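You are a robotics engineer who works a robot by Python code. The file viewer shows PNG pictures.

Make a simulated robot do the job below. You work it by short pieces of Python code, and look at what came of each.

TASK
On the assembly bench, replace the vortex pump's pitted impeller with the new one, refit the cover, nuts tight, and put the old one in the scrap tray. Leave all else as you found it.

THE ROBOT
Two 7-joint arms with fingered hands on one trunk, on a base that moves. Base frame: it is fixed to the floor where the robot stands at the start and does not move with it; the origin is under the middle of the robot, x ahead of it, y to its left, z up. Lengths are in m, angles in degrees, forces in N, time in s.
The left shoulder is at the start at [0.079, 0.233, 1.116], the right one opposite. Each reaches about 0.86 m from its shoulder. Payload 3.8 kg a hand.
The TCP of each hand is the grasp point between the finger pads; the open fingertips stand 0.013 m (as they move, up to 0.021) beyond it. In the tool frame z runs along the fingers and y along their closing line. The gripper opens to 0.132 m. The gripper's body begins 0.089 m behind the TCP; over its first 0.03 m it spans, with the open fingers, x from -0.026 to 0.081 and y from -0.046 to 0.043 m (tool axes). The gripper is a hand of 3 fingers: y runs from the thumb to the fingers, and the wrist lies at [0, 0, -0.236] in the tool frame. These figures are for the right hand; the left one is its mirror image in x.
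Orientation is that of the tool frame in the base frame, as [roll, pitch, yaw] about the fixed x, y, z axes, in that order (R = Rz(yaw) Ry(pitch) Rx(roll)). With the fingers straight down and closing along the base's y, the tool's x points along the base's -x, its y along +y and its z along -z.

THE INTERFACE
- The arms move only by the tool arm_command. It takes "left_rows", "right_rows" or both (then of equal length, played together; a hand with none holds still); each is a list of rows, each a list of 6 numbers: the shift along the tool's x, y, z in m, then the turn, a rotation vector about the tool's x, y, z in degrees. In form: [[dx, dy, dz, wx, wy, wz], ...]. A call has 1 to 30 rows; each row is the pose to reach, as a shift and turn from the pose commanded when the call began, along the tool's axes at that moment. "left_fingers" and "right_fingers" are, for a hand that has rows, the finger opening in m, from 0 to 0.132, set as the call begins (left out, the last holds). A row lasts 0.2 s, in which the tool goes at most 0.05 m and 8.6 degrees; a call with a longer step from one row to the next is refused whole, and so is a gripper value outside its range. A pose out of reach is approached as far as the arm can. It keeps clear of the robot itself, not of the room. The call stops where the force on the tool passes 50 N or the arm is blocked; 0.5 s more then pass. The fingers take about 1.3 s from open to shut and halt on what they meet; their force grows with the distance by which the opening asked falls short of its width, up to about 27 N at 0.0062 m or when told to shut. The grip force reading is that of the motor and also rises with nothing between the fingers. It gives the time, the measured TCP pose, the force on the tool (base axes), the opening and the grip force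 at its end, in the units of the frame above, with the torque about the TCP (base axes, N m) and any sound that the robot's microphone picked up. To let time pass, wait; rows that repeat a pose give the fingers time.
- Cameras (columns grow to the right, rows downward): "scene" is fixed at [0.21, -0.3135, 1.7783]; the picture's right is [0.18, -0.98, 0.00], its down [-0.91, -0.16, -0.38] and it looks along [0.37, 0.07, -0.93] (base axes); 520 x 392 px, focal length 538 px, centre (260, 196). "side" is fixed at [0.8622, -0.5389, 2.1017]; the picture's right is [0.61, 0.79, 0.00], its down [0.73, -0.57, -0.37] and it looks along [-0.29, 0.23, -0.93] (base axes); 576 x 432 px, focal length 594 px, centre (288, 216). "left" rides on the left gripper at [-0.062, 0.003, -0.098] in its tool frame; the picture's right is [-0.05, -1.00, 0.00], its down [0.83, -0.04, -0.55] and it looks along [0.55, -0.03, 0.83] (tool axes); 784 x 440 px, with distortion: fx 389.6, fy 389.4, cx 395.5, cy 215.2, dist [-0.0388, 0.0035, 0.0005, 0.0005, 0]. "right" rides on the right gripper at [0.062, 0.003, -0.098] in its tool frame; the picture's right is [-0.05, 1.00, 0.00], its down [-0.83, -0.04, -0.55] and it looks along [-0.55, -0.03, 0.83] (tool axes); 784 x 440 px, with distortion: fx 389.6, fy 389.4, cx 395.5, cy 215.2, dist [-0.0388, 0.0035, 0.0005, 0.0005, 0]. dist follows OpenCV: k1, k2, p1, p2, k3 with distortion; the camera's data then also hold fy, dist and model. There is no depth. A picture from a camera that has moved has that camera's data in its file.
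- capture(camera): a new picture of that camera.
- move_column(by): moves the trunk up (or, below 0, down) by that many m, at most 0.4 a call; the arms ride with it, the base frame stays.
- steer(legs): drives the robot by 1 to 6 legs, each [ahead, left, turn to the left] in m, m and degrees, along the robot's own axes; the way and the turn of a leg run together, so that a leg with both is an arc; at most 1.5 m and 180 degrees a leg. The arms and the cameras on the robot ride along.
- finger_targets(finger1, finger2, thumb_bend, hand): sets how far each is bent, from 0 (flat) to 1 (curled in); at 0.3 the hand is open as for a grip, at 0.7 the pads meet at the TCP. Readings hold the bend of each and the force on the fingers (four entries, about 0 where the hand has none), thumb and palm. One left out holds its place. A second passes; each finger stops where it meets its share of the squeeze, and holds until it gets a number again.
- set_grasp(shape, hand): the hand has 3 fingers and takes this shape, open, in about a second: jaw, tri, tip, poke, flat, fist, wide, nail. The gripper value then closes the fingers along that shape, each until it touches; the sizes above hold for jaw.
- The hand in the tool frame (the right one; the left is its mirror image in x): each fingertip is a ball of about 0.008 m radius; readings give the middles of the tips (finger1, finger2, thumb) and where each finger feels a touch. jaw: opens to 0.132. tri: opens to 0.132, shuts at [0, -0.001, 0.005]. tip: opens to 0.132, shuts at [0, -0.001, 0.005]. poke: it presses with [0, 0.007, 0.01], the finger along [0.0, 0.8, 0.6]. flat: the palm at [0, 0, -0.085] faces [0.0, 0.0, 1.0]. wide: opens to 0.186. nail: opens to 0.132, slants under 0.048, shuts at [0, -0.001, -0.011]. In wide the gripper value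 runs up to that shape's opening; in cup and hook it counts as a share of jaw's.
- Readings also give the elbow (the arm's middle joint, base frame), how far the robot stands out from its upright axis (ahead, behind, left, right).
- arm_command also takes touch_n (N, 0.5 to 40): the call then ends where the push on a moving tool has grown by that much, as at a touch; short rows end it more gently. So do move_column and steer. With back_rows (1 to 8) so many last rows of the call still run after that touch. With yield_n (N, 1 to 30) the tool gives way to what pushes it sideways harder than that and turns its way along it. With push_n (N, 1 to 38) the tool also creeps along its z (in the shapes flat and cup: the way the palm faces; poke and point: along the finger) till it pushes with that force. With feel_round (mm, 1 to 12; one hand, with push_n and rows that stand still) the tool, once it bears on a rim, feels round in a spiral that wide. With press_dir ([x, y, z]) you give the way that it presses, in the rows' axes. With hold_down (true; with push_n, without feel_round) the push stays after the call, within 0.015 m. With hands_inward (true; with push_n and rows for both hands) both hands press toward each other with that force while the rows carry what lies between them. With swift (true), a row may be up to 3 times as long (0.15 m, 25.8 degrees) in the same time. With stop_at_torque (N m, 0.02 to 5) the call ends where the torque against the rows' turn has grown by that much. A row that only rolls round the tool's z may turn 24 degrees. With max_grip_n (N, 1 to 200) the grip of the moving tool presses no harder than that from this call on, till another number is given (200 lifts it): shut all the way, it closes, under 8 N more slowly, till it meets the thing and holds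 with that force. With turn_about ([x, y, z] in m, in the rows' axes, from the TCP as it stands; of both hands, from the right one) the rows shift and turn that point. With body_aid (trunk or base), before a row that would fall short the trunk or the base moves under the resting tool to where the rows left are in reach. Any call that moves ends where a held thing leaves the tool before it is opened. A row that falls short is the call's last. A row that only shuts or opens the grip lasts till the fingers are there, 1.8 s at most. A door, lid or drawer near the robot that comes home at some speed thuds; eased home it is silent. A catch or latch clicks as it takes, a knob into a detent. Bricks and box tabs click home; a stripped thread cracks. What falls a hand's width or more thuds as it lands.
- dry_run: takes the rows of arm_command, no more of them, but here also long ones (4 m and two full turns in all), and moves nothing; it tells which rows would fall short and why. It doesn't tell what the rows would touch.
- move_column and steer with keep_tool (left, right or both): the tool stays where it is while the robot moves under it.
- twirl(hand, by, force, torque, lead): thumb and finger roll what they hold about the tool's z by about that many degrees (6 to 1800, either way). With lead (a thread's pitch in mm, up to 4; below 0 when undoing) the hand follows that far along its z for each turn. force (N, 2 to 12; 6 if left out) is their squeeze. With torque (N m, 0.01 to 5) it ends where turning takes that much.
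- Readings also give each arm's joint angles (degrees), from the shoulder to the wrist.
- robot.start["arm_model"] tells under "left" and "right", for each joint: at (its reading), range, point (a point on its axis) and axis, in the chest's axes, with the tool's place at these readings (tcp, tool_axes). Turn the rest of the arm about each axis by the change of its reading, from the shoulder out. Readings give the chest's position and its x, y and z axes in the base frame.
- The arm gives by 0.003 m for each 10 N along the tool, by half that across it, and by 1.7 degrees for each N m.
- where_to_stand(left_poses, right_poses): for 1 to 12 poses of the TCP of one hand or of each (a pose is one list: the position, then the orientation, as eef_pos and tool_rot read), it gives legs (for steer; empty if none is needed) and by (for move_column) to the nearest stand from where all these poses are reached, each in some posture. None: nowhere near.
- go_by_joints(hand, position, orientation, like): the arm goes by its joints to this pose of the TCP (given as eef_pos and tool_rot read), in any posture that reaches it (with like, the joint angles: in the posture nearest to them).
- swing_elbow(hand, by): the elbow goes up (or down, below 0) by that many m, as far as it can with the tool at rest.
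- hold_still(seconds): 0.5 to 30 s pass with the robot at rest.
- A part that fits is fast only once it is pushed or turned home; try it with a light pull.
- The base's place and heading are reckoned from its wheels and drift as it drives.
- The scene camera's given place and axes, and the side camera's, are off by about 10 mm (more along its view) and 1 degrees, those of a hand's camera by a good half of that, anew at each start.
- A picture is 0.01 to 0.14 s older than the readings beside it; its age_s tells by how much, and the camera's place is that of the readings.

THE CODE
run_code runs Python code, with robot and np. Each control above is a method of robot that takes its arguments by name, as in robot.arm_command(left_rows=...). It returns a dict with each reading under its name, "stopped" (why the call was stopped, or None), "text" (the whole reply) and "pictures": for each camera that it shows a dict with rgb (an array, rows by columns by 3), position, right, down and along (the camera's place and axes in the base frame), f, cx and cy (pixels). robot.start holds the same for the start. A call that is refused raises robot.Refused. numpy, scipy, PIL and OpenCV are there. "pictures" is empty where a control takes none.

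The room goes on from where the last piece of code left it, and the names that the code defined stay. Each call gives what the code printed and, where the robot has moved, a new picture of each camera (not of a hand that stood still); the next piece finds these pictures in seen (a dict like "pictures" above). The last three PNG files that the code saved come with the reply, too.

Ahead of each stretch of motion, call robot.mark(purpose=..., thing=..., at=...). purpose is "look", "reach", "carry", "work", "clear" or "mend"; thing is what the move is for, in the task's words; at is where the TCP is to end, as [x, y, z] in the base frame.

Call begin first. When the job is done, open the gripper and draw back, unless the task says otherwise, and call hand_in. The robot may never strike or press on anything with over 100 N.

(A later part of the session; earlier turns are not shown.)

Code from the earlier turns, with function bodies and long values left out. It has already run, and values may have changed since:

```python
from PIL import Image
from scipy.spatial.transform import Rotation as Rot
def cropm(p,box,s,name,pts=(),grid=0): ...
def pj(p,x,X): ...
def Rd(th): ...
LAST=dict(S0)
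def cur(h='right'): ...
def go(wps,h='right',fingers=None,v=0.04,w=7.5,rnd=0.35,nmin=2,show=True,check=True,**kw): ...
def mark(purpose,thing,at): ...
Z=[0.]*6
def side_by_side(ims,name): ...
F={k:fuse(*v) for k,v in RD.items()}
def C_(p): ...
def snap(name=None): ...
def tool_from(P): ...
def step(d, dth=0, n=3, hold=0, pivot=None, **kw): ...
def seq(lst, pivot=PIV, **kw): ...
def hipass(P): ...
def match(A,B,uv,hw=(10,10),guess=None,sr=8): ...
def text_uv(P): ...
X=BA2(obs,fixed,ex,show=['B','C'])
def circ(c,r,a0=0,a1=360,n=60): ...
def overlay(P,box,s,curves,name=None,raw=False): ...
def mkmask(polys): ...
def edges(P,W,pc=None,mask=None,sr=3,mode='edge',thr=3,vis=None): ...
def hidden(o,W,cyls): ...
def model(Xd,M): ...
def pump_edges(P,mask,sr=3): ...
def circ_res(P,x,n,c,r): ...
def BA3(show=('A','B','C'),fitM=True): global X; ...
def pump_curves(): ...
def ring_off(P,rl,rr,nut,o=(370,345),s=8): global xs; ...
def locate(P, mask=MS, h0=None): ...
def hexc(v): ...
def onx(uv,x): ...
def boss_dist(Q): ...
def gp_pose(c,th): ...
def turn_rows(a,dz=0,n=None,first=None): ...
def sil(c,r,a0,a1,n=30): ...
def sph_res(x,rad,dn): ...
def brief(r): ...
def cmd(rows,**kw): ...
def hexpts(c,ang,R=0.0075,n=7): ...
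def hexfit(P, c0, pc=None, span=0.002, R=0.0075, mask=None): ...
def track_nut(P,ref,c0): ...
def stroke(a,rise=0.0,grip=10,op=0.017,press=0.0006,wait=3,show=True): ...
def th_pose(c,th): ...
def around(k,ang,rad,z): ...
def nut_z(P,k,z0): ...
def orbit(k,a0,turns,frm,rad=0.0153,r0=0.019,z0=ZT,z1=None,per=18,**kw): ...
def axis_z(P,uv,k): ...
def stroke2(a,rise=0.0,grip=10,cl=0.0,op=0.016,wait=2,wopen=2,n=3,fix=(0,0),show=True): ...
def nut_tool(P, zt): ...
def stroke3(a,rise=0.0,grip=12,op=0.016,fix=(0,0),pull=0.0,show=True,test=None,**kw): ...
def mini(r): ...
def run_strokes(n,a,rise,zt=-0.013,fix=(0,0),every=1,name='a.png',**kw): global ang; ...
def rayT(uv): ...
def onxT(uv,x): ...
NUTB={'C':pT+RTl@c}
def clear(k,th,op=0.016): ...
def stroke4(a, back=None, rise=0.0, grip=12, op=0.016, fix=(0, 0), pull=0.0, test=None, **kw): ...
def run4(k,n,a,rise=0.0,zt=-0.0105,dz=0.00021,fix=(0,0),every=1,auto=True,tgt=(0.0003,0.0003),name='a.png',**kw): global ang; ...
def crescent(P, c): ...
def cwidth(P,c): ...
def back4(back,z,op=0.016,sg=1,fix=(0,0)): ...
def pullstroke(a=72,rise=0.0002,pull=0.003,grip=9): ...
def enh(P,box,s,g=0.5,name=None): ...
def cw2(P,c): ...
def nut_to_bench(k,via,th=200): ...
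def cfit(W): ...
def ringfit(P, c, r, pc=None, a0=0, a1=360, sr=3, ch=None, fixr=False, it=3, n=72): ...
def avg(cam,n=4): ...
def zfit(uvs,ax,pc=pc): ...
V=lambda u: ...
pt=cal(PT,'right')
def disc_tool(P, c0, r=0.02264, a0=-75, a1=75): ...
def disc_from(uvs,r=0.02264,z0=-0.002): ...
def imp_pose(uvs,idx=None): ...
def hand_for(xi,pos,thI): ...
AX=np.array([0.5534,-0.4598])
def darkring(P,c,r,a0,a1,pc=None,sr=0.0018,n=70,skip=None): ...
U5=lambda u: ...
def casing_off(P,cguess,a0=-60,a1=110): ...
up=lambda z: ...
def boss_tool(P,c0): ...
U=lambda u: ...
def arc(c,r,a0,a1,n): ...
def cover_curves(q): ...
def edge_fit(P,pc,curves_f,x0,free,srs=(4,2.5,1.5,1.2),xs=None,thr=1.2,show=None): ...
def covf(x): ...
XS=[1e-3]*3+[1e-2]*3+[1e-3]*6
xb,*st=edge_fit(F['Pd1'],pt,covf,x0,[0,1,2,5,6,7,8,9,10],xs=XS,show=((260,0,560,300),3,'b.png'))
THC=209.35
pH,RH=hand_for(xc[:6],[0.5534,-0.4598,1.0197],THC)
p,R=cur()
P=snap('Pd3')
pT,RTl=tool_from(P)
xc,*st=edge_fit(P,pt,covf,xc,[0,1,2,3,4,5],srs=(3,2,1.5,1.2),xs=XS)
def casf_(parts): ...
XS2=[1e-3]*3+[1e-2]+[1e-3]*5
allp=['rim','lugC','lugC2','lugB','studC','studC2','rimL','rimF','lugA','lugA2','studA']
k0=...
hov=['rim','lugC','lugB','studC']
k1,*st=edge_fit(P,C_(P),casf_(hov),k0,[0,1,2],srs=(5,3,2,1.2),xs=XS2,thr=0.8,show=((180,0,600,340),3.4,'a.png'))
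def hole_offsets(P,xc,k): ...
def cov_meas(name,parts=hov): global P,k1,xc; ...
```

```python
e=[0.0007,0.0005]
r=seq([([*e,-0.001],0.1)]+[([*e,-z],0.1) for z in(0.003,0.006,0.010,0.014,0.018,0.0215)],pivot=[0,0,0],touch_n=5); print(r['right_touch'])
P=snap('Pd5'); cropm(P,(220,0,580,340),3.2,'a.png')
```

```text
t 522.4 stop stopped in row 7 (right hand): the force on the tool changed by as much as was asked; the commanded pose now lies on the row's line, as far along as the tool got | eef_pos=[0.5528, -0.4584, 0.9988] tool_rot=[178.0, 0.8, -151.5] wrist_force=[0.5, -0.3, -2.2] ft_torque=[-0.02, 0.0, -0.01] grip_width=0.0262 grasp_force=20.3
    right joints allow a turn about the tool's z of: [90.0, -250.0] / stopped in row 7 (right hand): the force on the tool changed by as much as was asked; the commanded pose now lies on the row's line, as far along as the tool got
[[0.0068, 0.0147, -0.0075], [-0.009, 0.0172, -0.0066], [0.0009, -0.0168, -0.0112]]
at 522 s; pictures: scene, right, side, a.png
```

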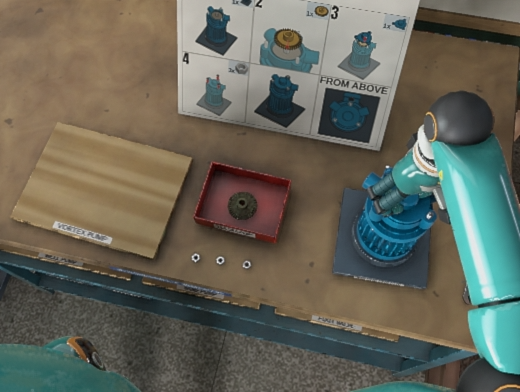

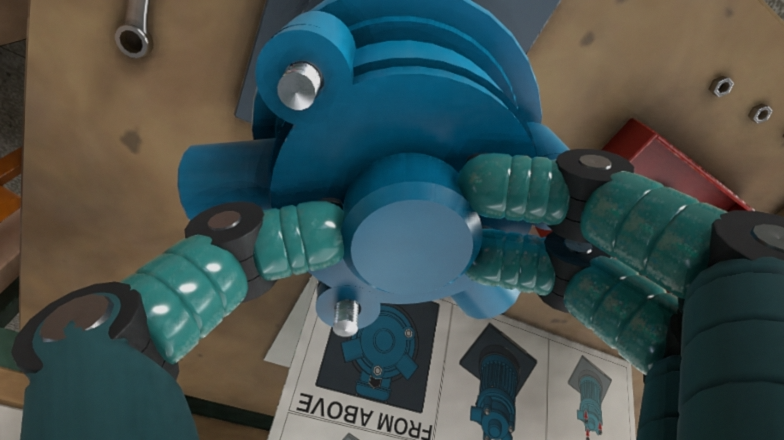

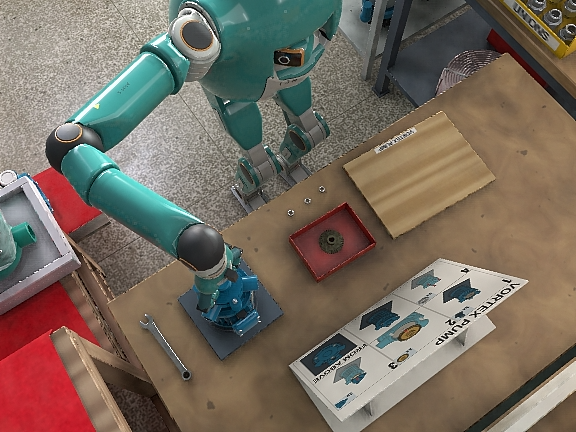

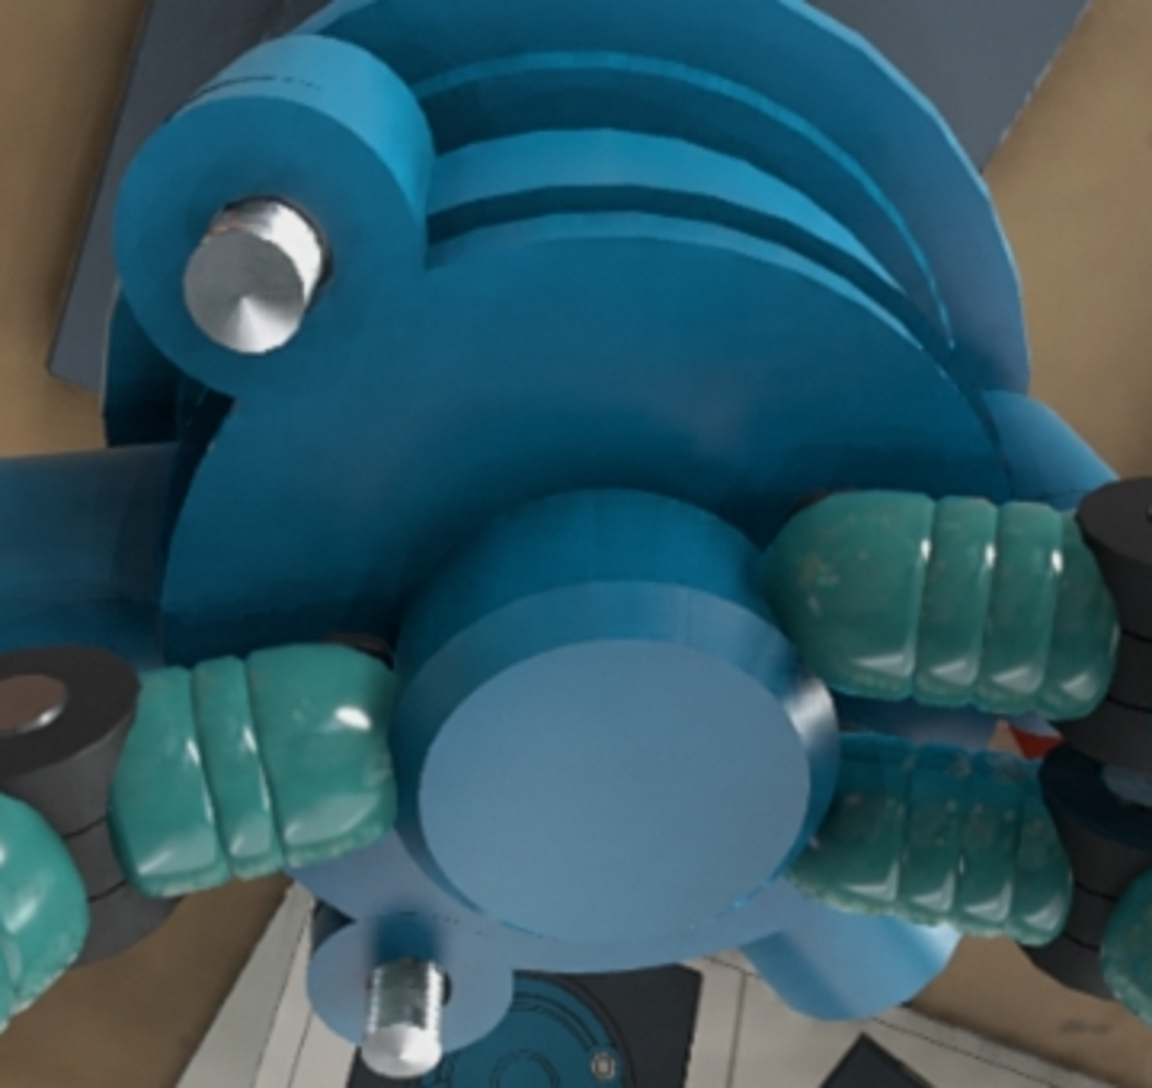

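```python
p,R=cur(); dn=[float(a) for a in R.T@[0,0,-1]]
r=cmd([Z]*4,push_n=10,press_dir=dn); print(r.get('right_mean force'))
P=snap('Pd6')
mark('clear','cover',[*AX,1.04])
r=cmd([up(0.002),up(0.003),up(0.003),up(0.003)],right_fingers=0.044)
P2=snap('Pd7')
side_by_side([cropm(F['Pc2'],(240,0,560,340),2.2,None),cropm(P2,(240,0,560,340),2.2,None)],'a.png')
for nm in('Pc2','Pd7'):
    Q=F[nm]; pT,RTl=tool_from(Q); x0=xb.copy(); Rw=RTl.T@Rd(209.3); x0[:3]=RTl.T@(np.array([0.5533,-0.4596,1.0003])-pT); x0[3:6]=Rot.from_matrix(Rw).as_rotvec()
    xq,*st=edge_fit(Q,pt,covf,x0,[0,1,2,3,4,5],srs=(8,5,3,1.5,1.2),xs=XS); kq,*s2=edge_fit(Q,C_(Q),casf_(['rim','studC','studA']),k1,[0,1,2],srs=(5,3,2,1.2),xs=XS2,thr=0.8); print(nm,st,s2); hole_offsets(Q,xq,kq)
```

```text
523.4 None [0.5528, -0.4582, 0.9987] -151.6 F [-0.1, 0.0, 8.1] Tz 0.0 w 0.0257 20.2 [[20.0, -11.6], [21.3, -10.6], [-23.0, -11.6]] [10.2, 11.1, 19.2]
[-0.61, -0.44, 5.47]
524.7 None [0.5528, -0.4585, 0.9986] -151.5 F [-0.5, 0.2, 1.9] Tz 0.01 w 0.0466 0.0 [[30.4, -11.9], [29.9, -9.4], [-34.3, -11.6]] [0.0, 0.0, 2.1]
Pc2 [116, 130, 0.3768953375673606] [48, 48, 0.2331446611618162]
C [-0.23  1.73 15.27]
A [-0.36  1.95 15.61]
B [-0.49  1.74 15.76]
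mean [-0.36  1.81 15.55] yaw to go 0.19 axis [-0.0015 -0.0063 -1.    ]
Pd7 [100, 130, 0.3903906495457848] [48, 48, 0.18795286338021341]
C [-0.03  0.49 15.29]
A [-0.18  0.76 15.62]
B [-0.34  0.49 15.85]
mean [-0.19  0.58 15.59] yaw to go 0.23 axis [-0.0009 -0.0073 -1.    ]
at 525 s; pictures: scene, right, side, a.png
```

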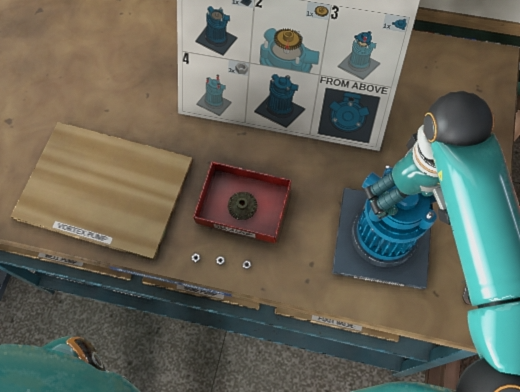

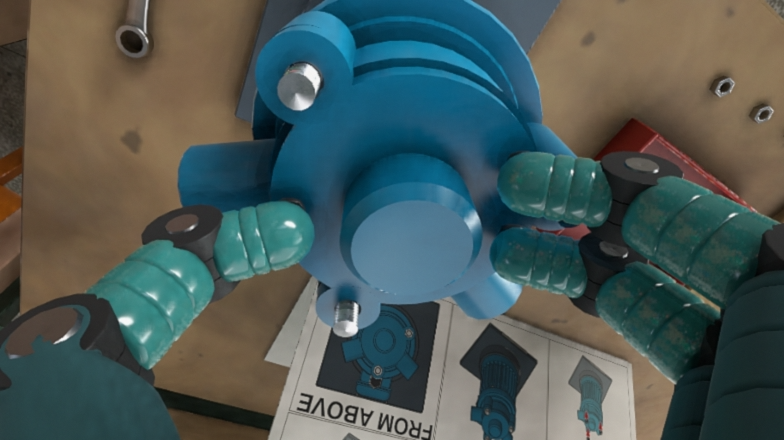

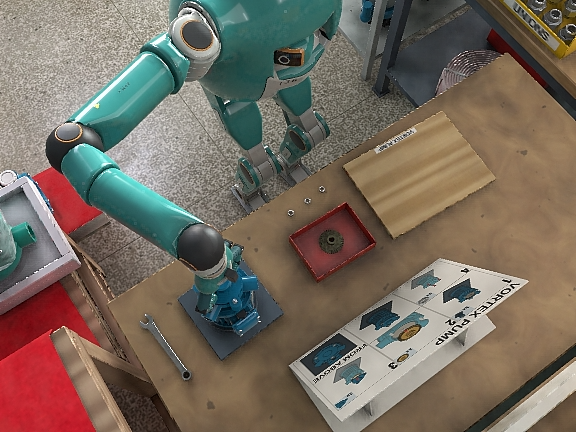

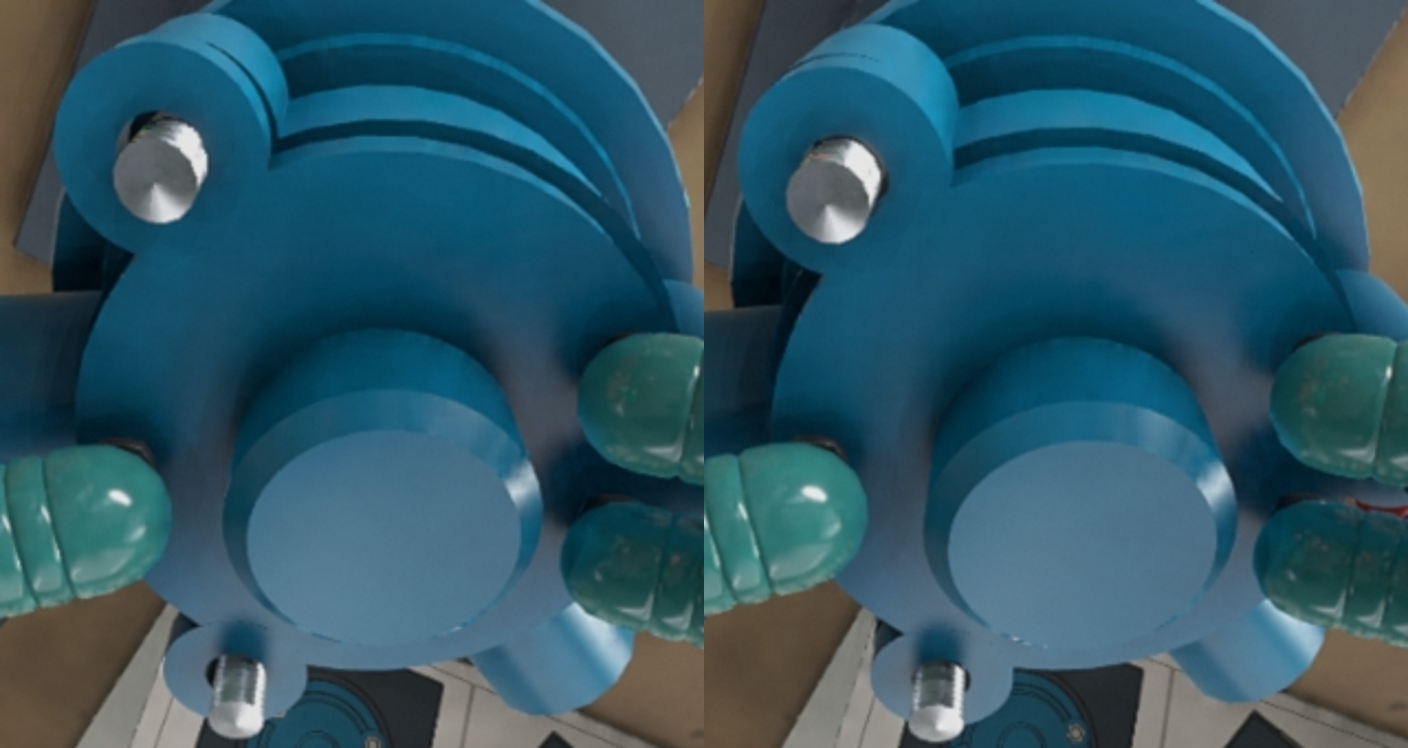

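```python
def to_nut(k,via,th=201,fingers=None):
    global P
    mark('reach','nut',[*NUTB[k][:2],0.797]); p,R=cur(); th0=LAST['right_tool_rot'][2]%360
    r=go([([p[0],p[1],1.05],th0)]+via+[([*NUTB[k][:2],0.87],th),([*NUTB[k][:2],0.815],th)],v=0.045,w=8,fingers=fingers)
    P=snap('pick'+k); pT,RTl=tool_from(P); c0=RTl.T@(np.r_[NUTB[k][:2],0.8072]-pT); c,an,q=hexfit(P,c0,pc=pt,span=0.004); print(pT,np.round(c*1000,1),an,q)
    cropm(P,(330,110,490,285),5,'a.png',pj(pt,np.zeros(6),hexpts(c,an,0.0075))[::3]); return c,an
c,an=to_nut('A',[([0.49,-0.32,1.04],204)])
```

```text
t 527.6 stop None | eef_pos=[0.4575, -0.216, 0.8129] tool_rot=[179.8, -0.3, -158.8] wrist_force=[0.5, 0.1, 0.4] ft_torque=[0.0, -0.03, -0.01] grip_width=0.043 grasp_force=0.0
    right joints allow a turn about the tool's z of: [30.0, -310.0]
[ 0.4573 -0.2162  0.8131] [-2.2 -1.9  5.9] 57.927995994453724 0.6313170131666992
at 528 s; pictures: scene, right, side, a.png
```

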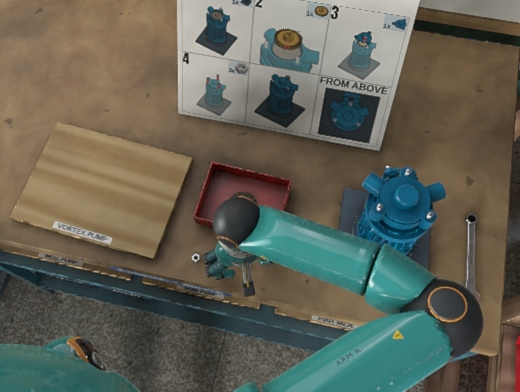

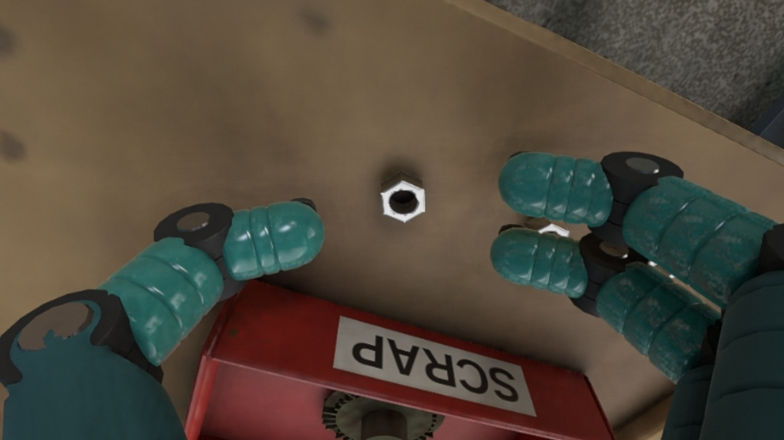

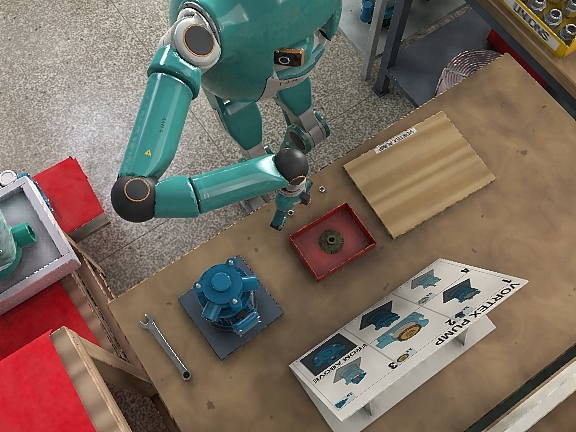

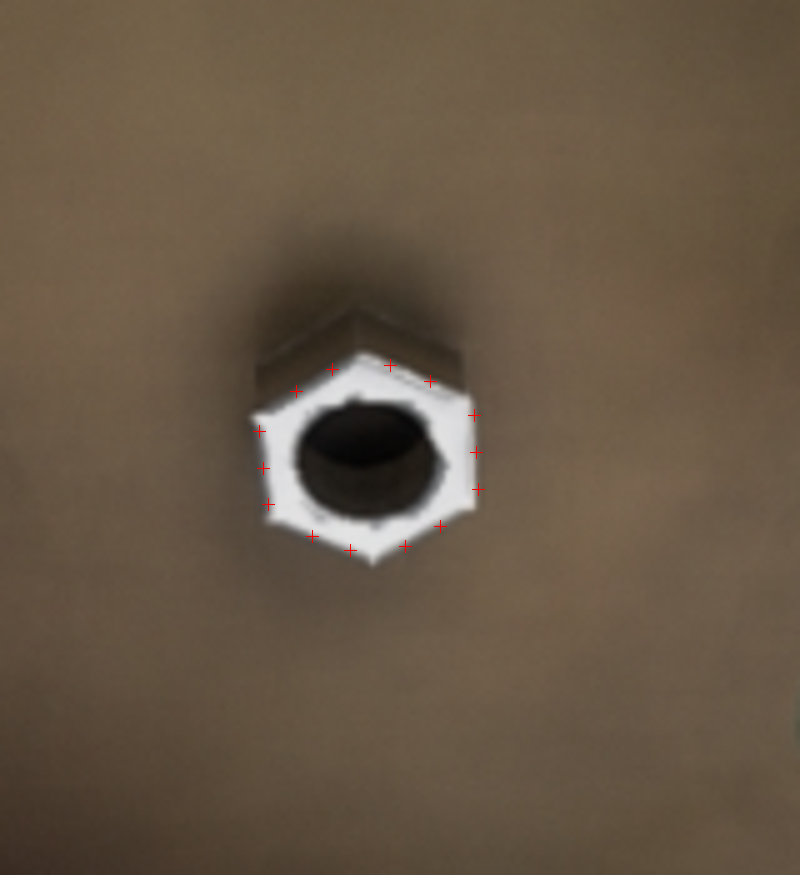

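```python
def pick_nut(c,an,op=0.02):
    global P
    dx,dy,dz=c[0],c[1]-0.001,c[2]+0.0099-0.001; w=float((an+30)%60-30)
    r=cmd([[dx*.6,dy*.6,dz*0.3,0,0,w*.5],[dx,dy,dz*0.72,0,0,w],[dx,dy,dz,0,0,w]],**({'right_fingers':op} if op else {}))
    P=snap(); c2,a2,q=nut_tool(P,-0.009); print('   nut in hand',np.round(c2*1000,1),round(a2),round(q,2))
    ex=float(np.clip(c2[0],-0.002,0.002))*0.6 if abs(c2[0])>0.001 else 0; ey=float(np.clip(c2[1]-0.001,-0.002,0.002))*0.6 if abs(c2[1]-0.001)>0.001 else 0
    r=cmd([[ex,ey,0,0,0,0]]*2,push_n=3)
    r=cmd([Z],right_fingers=0.0,max_grip_n=6,push_n=3); print(r['right_touch']); Pg=snap()
    return Pg
Pg=pick_nut(c,an)
mark('carry','nut',[*X['A'][:2],1.001])
r=cmd([[0,0,-0.004,0,0,0],[0,0,-0.012,0,0,0],[0,0,-0.02,0,0,0]]); print(r['right_touch'])
P=snap('heldA'); side_by_side([cropm(Pg,(370,175,460,270),8,None),cropm(P,(370,175,460,270),8,None)],'a.png')
```

```text
528.6 None [0.4606, -0.2191, 0.7989] -157.1 F [-0.6, -0.2, -0.4] Tz 0.0 w 0.0243 9.1 [[19.1, -10.7], [19.1, -11.0], [-20.9, -11.8]] [0.0, 0.0, 0.0]
   nut in hand [ 0.3  2.2 -9. ] 1 0.74
529.3 None [0.4608, -0.2187, 0.7966] -157.1 F [0.6, 0.4, 1.6] Tz 0.02 w 0.0197 0.0 [[18.1, -10.7], [17.1, -10.4], [-19.4, -12.0]] [0.0, 0.4, 1.1]
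530.4 None [0.4605, -0.2182, 0.7967] -157.1 F [-0.8, 1.2, 2.8] Tz 0.01 w 0.0027 6.0 [[7.0, -10.8], [7.5, -11.5], [-12.6, -12.1]] [2.2, 2.5, 2.0]
[[0.0085, 0.0044, -0.0049], [-0.0078, 0.0043, -0.0046], [0.0003, -0.0083, -0.0087]]
531.4 None [0.4612, -0.2189, 0.8137] -157.0 F [0.5, -0.1, 0.4] Tz -0.01 w 0.0023 6.2 [[8.0, -10.8], [7.9, -11.5], [-10.9, -12.2]] [3.5, 3.6, 4.1]
[[0.0074, 0.0033, -0.0048], [-0.0075, 0.0034, -0.0053], [-0.0004, -0.0048, -0.0072]]
at 531 s; pictures: scene, right, side, a.png
```

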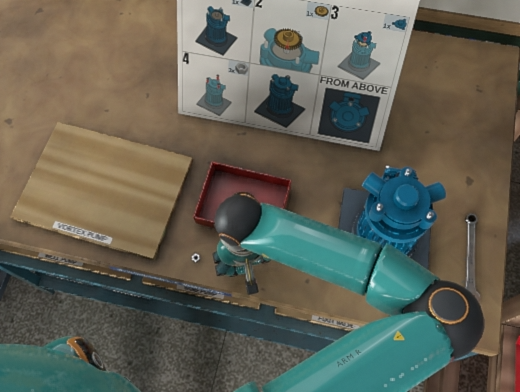

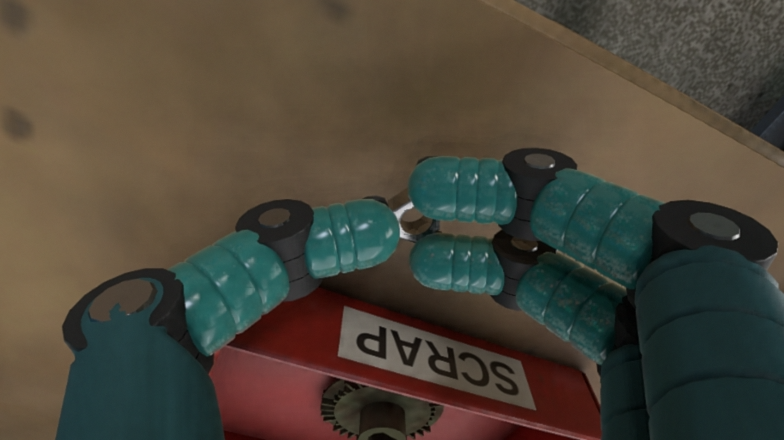

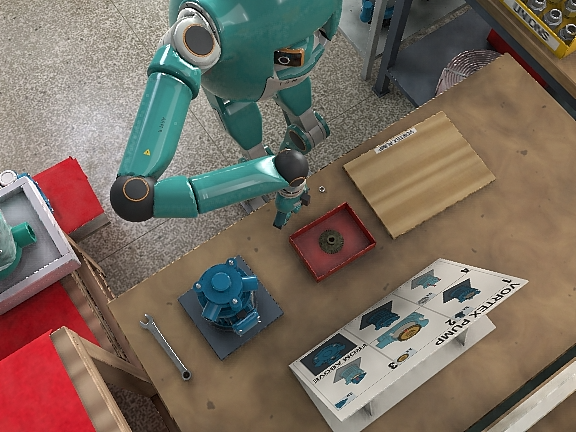

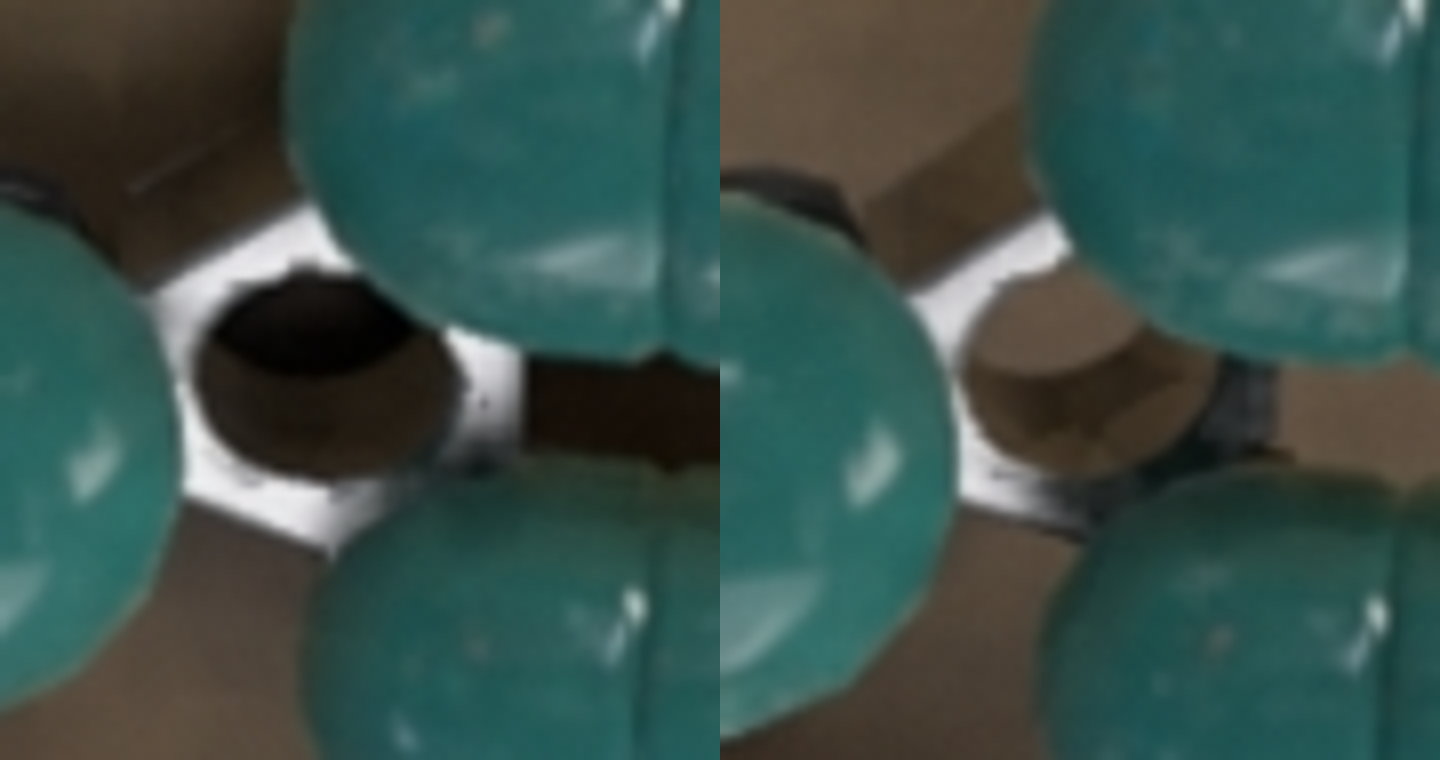

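```python
def seg(k,z,R,t0=0.15,t1=0.85,n=8):
    a=np.radians([60*k,60*k+60]); V=np.c_[R*np.cos(a),R*np.sin(a),[z,z]]; t=np.linspace(t0,t1,n)[:,None]; m=np.radians(60*k+30)
    return V[0]*(1-t)+V[1]*t,np.tile([np.cos(m),np.sin(m),0],(n,1))
def nutf_(held):
    def f(x):
        R,h,rh,rb=x[6:]
        if held: cs=[seg(5,0,R,0.15,0.8),seg(5,h,R,0.15,0.8),seg(3,0,R,0.3,0.9),seg(1,0,R,0.3,0.7,5),arc([0,0,0],rh,185,335,16),arc([0,0,h],rb,140,230,12)]
        else: cs=[seg(k,0,R) for k in range(6)]+[seg(5,h,R),seg(0,h,R),arc([0,0,0],rh,100,335,24),arc([0,0,h],rb,140,230,12)]
        Rm=Rot.from_rotvec(x[3:6]).as_matrix(); return np.vstack([c[0] for c in cs])@Rm.T+x[:3],np.vstack([c[1] for c in cs])@Rm.T
    return f
XS3=[1e-3]*3+[1e-1]*3+[1e-3]*4
n0,*st=edge_fit(F['Pk'],pt,nutf_(False),[0.0003,0.0006,-0.0099,0,0,-0.03,0.0075,0.0064,0.0043,0.0043],[0,1,5,6,7,8,9],srs=(2,1.5,1.2),xs=XS3,thr=0.5,show=((370,175,460,270),8,'b.png')); print(np.round(n0*1000,2),st)
def held_fit(P,x0=None,name='a.png',free=(0,1,2,3,4,5)):
    x=n0.copy(); x[:6]=[0,0.0015,-0.009,0.05,0,0] if x0 is None else x0[:6]
    x,*st=edge_fit(P,pt,nutf_(True),x,[0,1],srs=(4,3),xs=XS3,thr=0.5)
    x,*st=edge_fit(P,pt,nutf_(True),x,list(free),srs=(2.5,2,1.5,1.2),xs=XS3,thr=0.5,show=((370,175,460,270),9,name)); print('nut',np.round(x[:3]*1000,2),np.round(np.degrees(x[3:6]),1),st); return x
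xn=held_fit(P); xg=held_fit(Pg,name='c.png')
```

```text
[  0.26   0.58  -9.9    0.     0.   -20.7    7.35   6.52   4.53   4.63] [97, 100, 0.456004392029449]
nut [ 0.75  1.49 -8.67] [11.7  0.7  0.5] [49, 57, 0.3164332333106107]
nut [-2.3   0.78 -6.04] [7.8 5.8 4.5] [44, 57, 0.4570022113199588]
at 531 s; pictures: b.png, a.png, c.png
```

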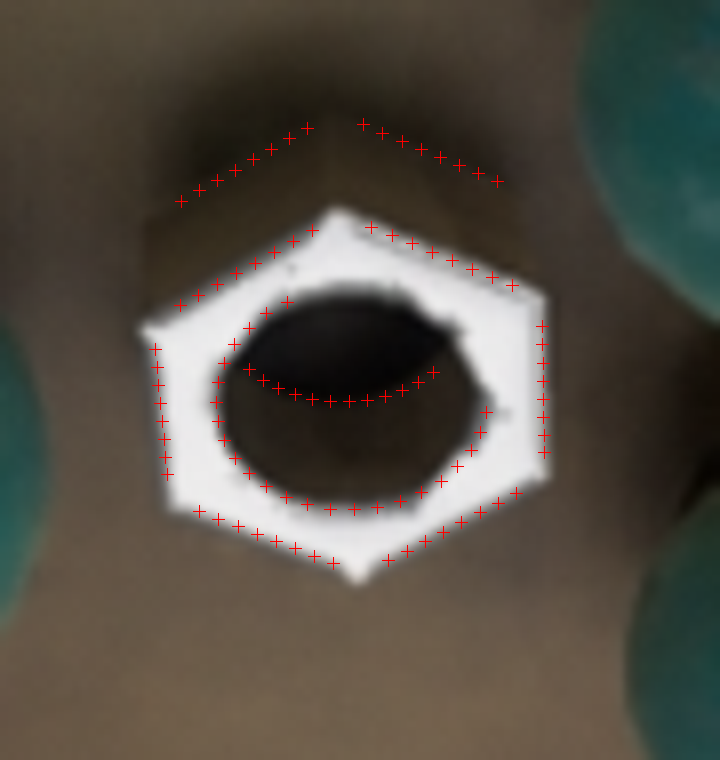

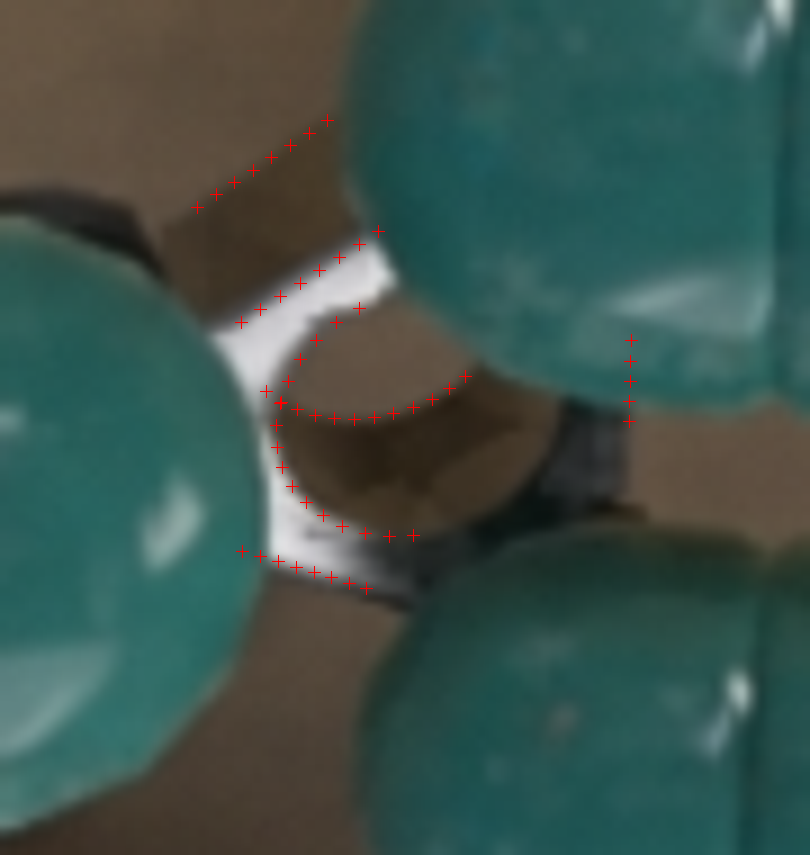

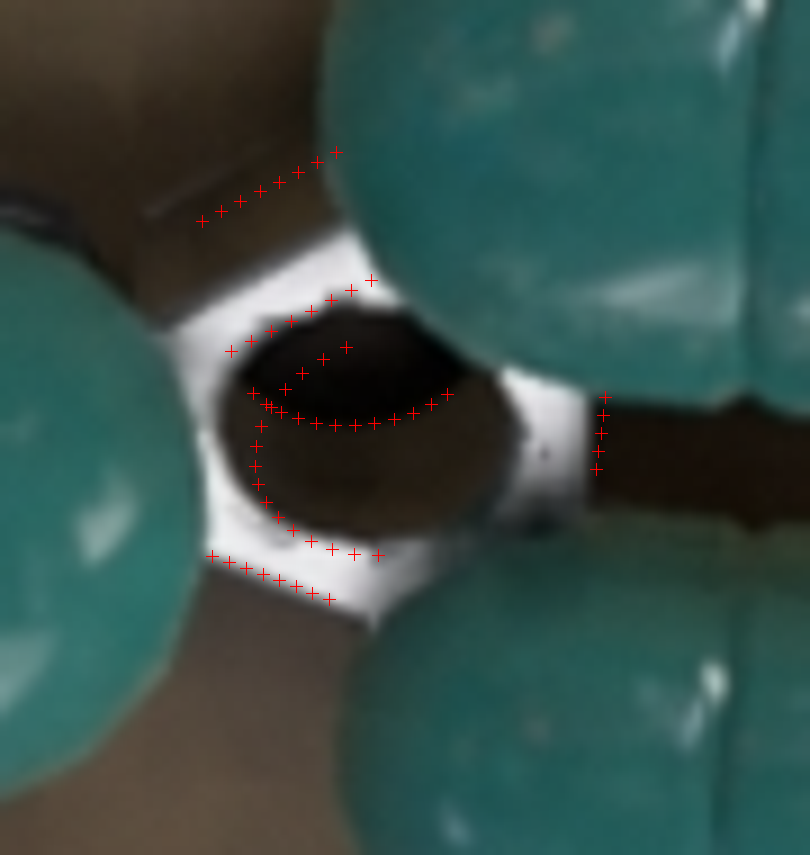

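```python
def nut_pose(x):   # the fit's depth is weak: put the nut midway between the two fingers
    x=x[:6].copy(); o=pt['position']; tips=np.array(LAST['right_fingertips']); x[:3]=o+(x[:3]-o)*(o[0]-0.0001)/(o[0]-x[0]); x[5]=0; return x
STUD={k:np.r_[k0[:2]+0.0442*np.array([np.cos(np.radians(h)+k0[3]),np.sin(np.radians(h)+k0[3])]),1.0087] for k,h in(('A',0),('B',120),('C',240))}; print(STUD)
def nut_over(k,th,via,xn,gap=0.006):
    xp=nut_pose(xn); xp[4]=0; print(np.round(xp[:3]*1000,1),np.round(np.degrees(xp[3:]),1))
    pH,RH=hand_for(xp,STUD[k]+[0,0,gap+0.0064],th); p,R=cur(); th0=LAST['right_tool_rot'][2]%360
    return go([([p[0],p[1],0.93],th0)]+via+[(pH+[0,0,0.035],RH),(pH,RH)],v=0.034,w=7,rnd=0.4)
r=nut_over('A',202,[([0.50,-0.33,1.055],202)],xn); print(r['right_touch'])
P=snap('overA'); xn=held_fit(P,xn,'b.png'); Image.fromarray(P['rgb']).resize((1568,880),Image.BICUBIC).save('a.png')
```

```text
{'A': array([ 0.5973, -0.4604,  1.0087]), 'B': array([ 0.5314, -0.4213,  1.0087]), 'C': array([ 0.5305, -0.4979,  1.0087])}
[ 0.1  1.5 -7.7] [11.7  0.   0. ]
t 535.0 stop None | eef_pos=[0.5969, -0.4591, 1.0152] tool_rot=[168.4, 0.1, -157.7] wrist_force=[-0.8, 0.9, 0.2] ft_torque=[-0.01, 0.05, -0.01] grip_width=0.0023 grasp_force=6.5
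    right joints allow a turn about the tool's z of: [90.0, -250.0]
[[0.0062, 0.0028, -0.0059], [-0.007, 0.003, -0.0049], [-0.0006, -0.005, -0.0063]]
nut [ 1.44  1.62 -9.89] [13.4  1.2  0.4] [49, 57, 0.438269378263788]
at 535 s; pictures: scene, right, side, b.png, a.png
```

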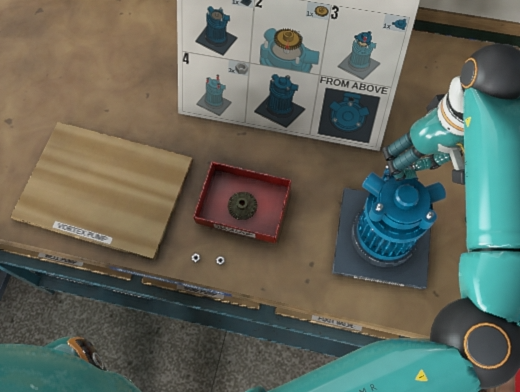

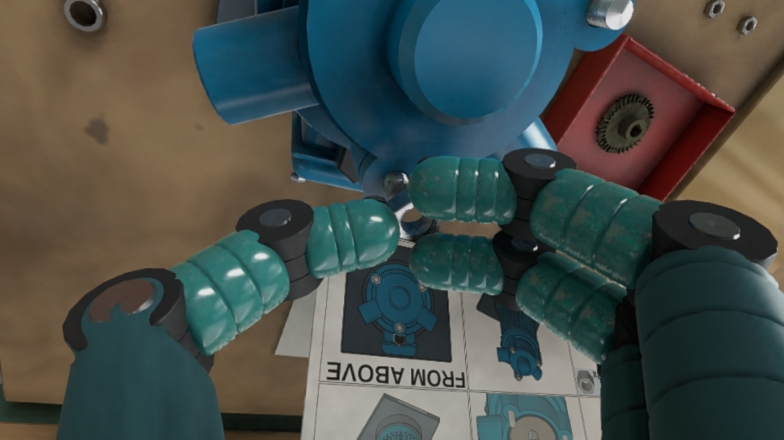

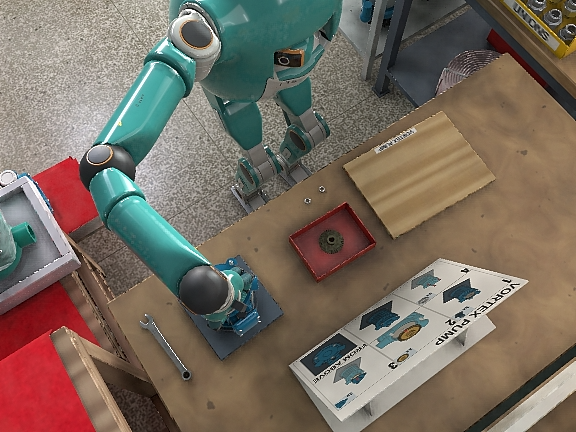

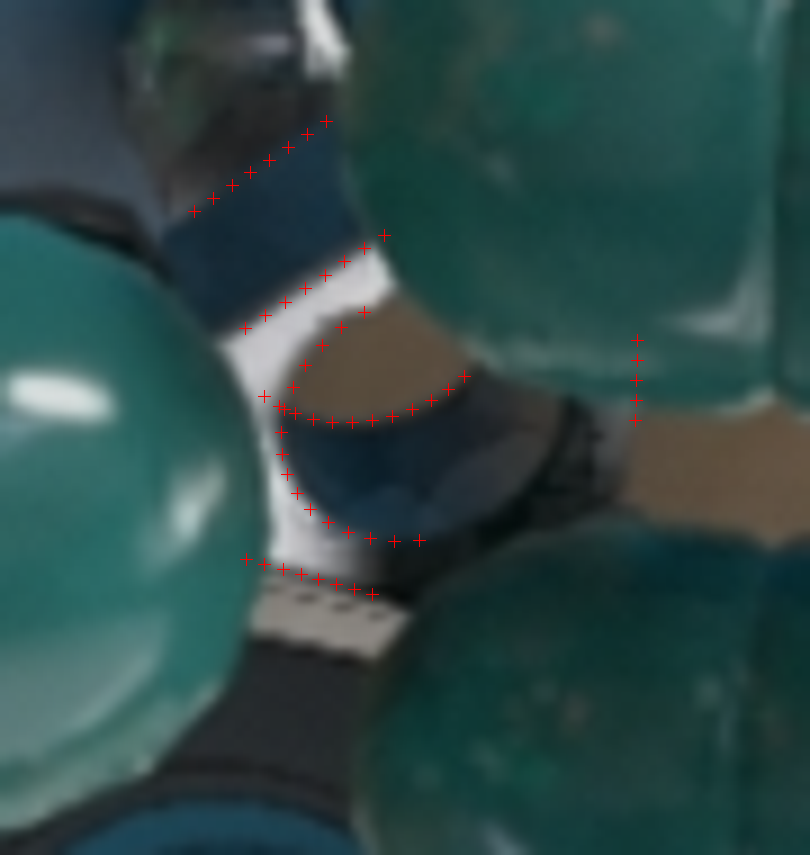

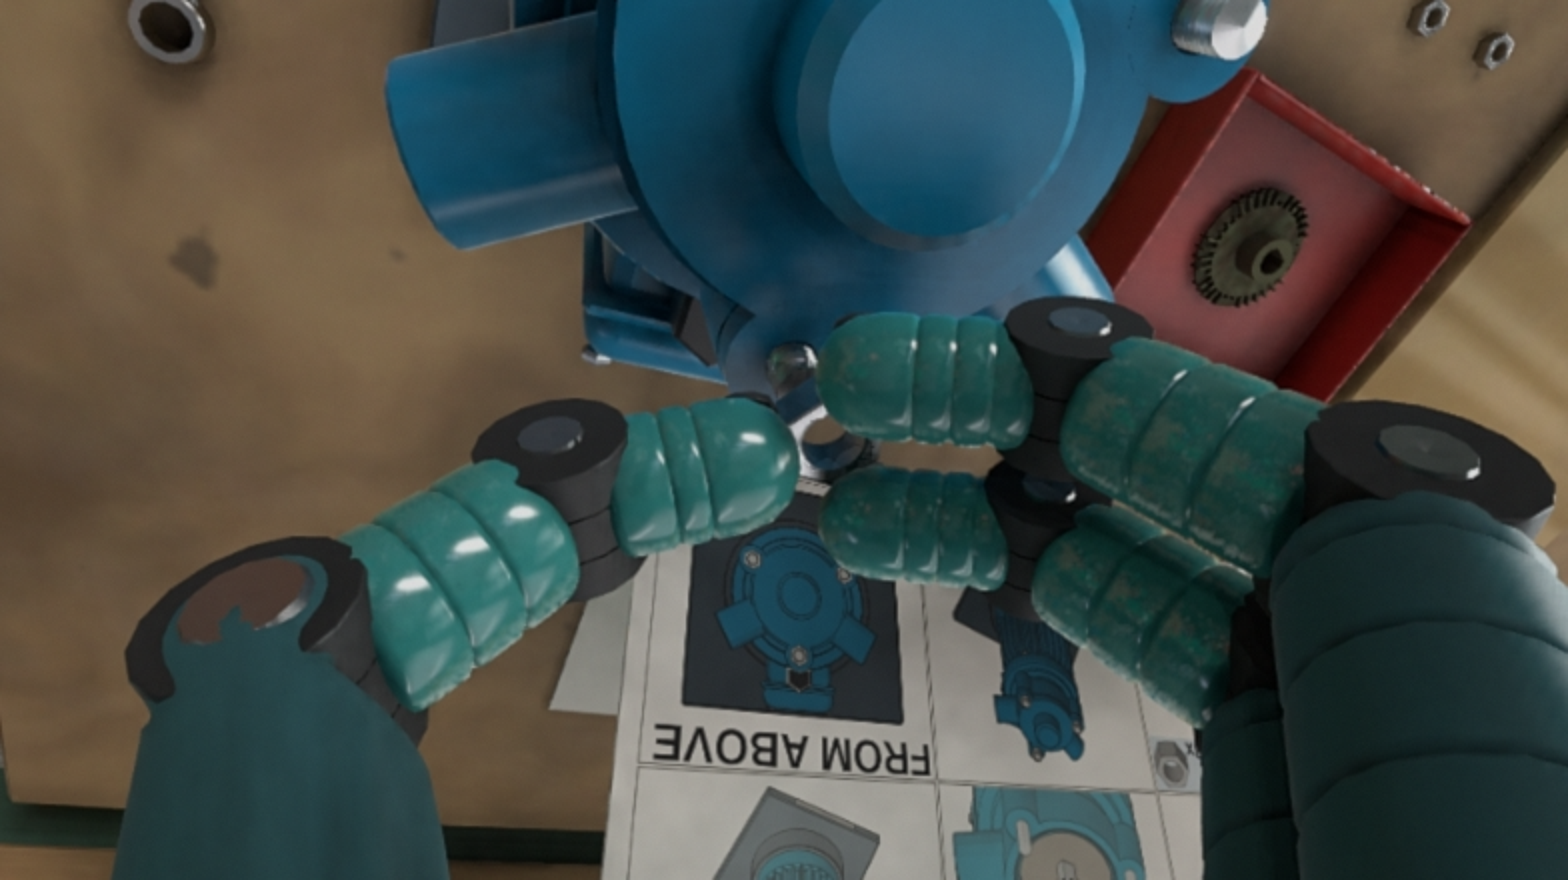

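```python
from PIL import ImageDraw
def fmask(P):
    a=P['rgb'].astype(int); m=Image.new('L',(784,440),0); d=ImageDraw.Draw(m)
    d.polygon([(0,440),(0,300),(200,195),(360,188),(402,196),(402,148),(520,140),(640,150),(784,195),(784,440)],fill=1); return np.array(m)>0
COFF=np.array([0.00019,-0.00058,0])
def pump_locate(P,name=None,c0=None,studs='ABC'):
    pc=C_(P); mk=fmask(P); c0=np.r_[k0[:2],0.9931] if c0 is None else c0
    def allc(c):
        cv=c+COFF+[0,0,0.007]; cs=[arc(cv+[0,0,0.01762],0.01504,0,355,60)]+[arc(cv,0.0381,a+18,a+102,20) for a in(0,120,240)]
        for k,h in(('A',0),('B',120),('C',240)):
            if k in studs: cs.append(arc(c+STUD[k]-np.r_[k0[:2],0.9931],0.004,0,345,20))
        return np.vstack([q[0] for q in cs]),np.vstack([q[1] for q in cs])
    W,N=allc(c0); uv=pj(pc,np.zeros(6),W); ok=(uv[:,0]>8)&(uv[:,0]<776)&(uv[:,1]>6)&(uv[:,1]<432); ok[ok]&=~mk[uv[ok,1].astype(int),uv[ok,0].astype(int)]
    v=pc['position']-W; facing=(v*N).sum(1)/np.linalg.norm(v,axis=1); rim=np.zeros(len(W),bool); rim[60:120]=True; ok&=~(rim&(facing>-0.02))
    # rim points hidden behind the boss
    t=(c0[2]+0.022-W[:,2])/v[:,2]; ok&=~(rim&(np.linalg.norm((W+v*t[:,None]-c0)[:,:2],axis=1)<0.021))
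    f=lambda x:tuple(a[ok] for a in allc(x))
    best=None
    for s in [(0,0),(1.5,0),(-1.5,0),(0,1.5),(0,-1.5),(1.5,1.5),(-1.5,1.5),(1.5,-1.5),(-1.5,-1.5)]:
        x,*st=edge_fit(P,pc,f,c0+np.r_[s,0]*1e-3,[0,1],srs=(4,3),xs=[1e-3]*3,thr=0.8); x,*st=edge_fit(P,pc,f,x,[0,1,2],srs=(2,1.5,1.2),xs=[1e-3]*3,thr=0.8)
        if best is None or st[0]-40*st[2]>best[1][0]-40*best[1][2]: best=(x,st)
    x,st=best; print('pump',np.round(x*1000,2),st)
    if name: cropm(P,(200,0,680,280),3,name,list(pj(pc,np.zeros(6),f(x)[0])))
    return x
def nut_offset(P,k,xn,cp):
    xp=nut_pose(xn); pT,RTl=tool_from(P); Rn=RTl@Rot.from_rotvec(xp[3:]).as_matrix(); bot=pT+RTl@xp[:3]+Rn@[0,0,0.0064]
    st=cp+STUD[k]-np.r_[k0[:2],0.9931]; print('stud - nut bottom',np.round((st-bot)*1000,2),'axis',np.round(Rn[:,2],3)); return st-bot
cp=pump_locate(P,'a.png',studs='BC'); d=nut_offset(P,'A',xn,cp)
cropm(P,(370,160,460,260),9,'b.png',list(pj(C_(P),np.zeros(6),arc(cp+STUD['A']-np.r_[k0[:2],0.9931],0.004,0,340,18)[0]))+list(pj(C_(P),np.zeros(6),arc(cp+STUD['A']-np.r_[k0[:2],1.0018],0.004,0,340,18)[0])))
```

```text
pump [ 553.05 -458.01  993.78] [69, 79, 0.3086353307759903]
stud - nut bottom [ 0.44  0.9  -7.6 ] axis [-0.005 -0.036 -0.999]
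at 535 s; pictures: a.png, b.png
```

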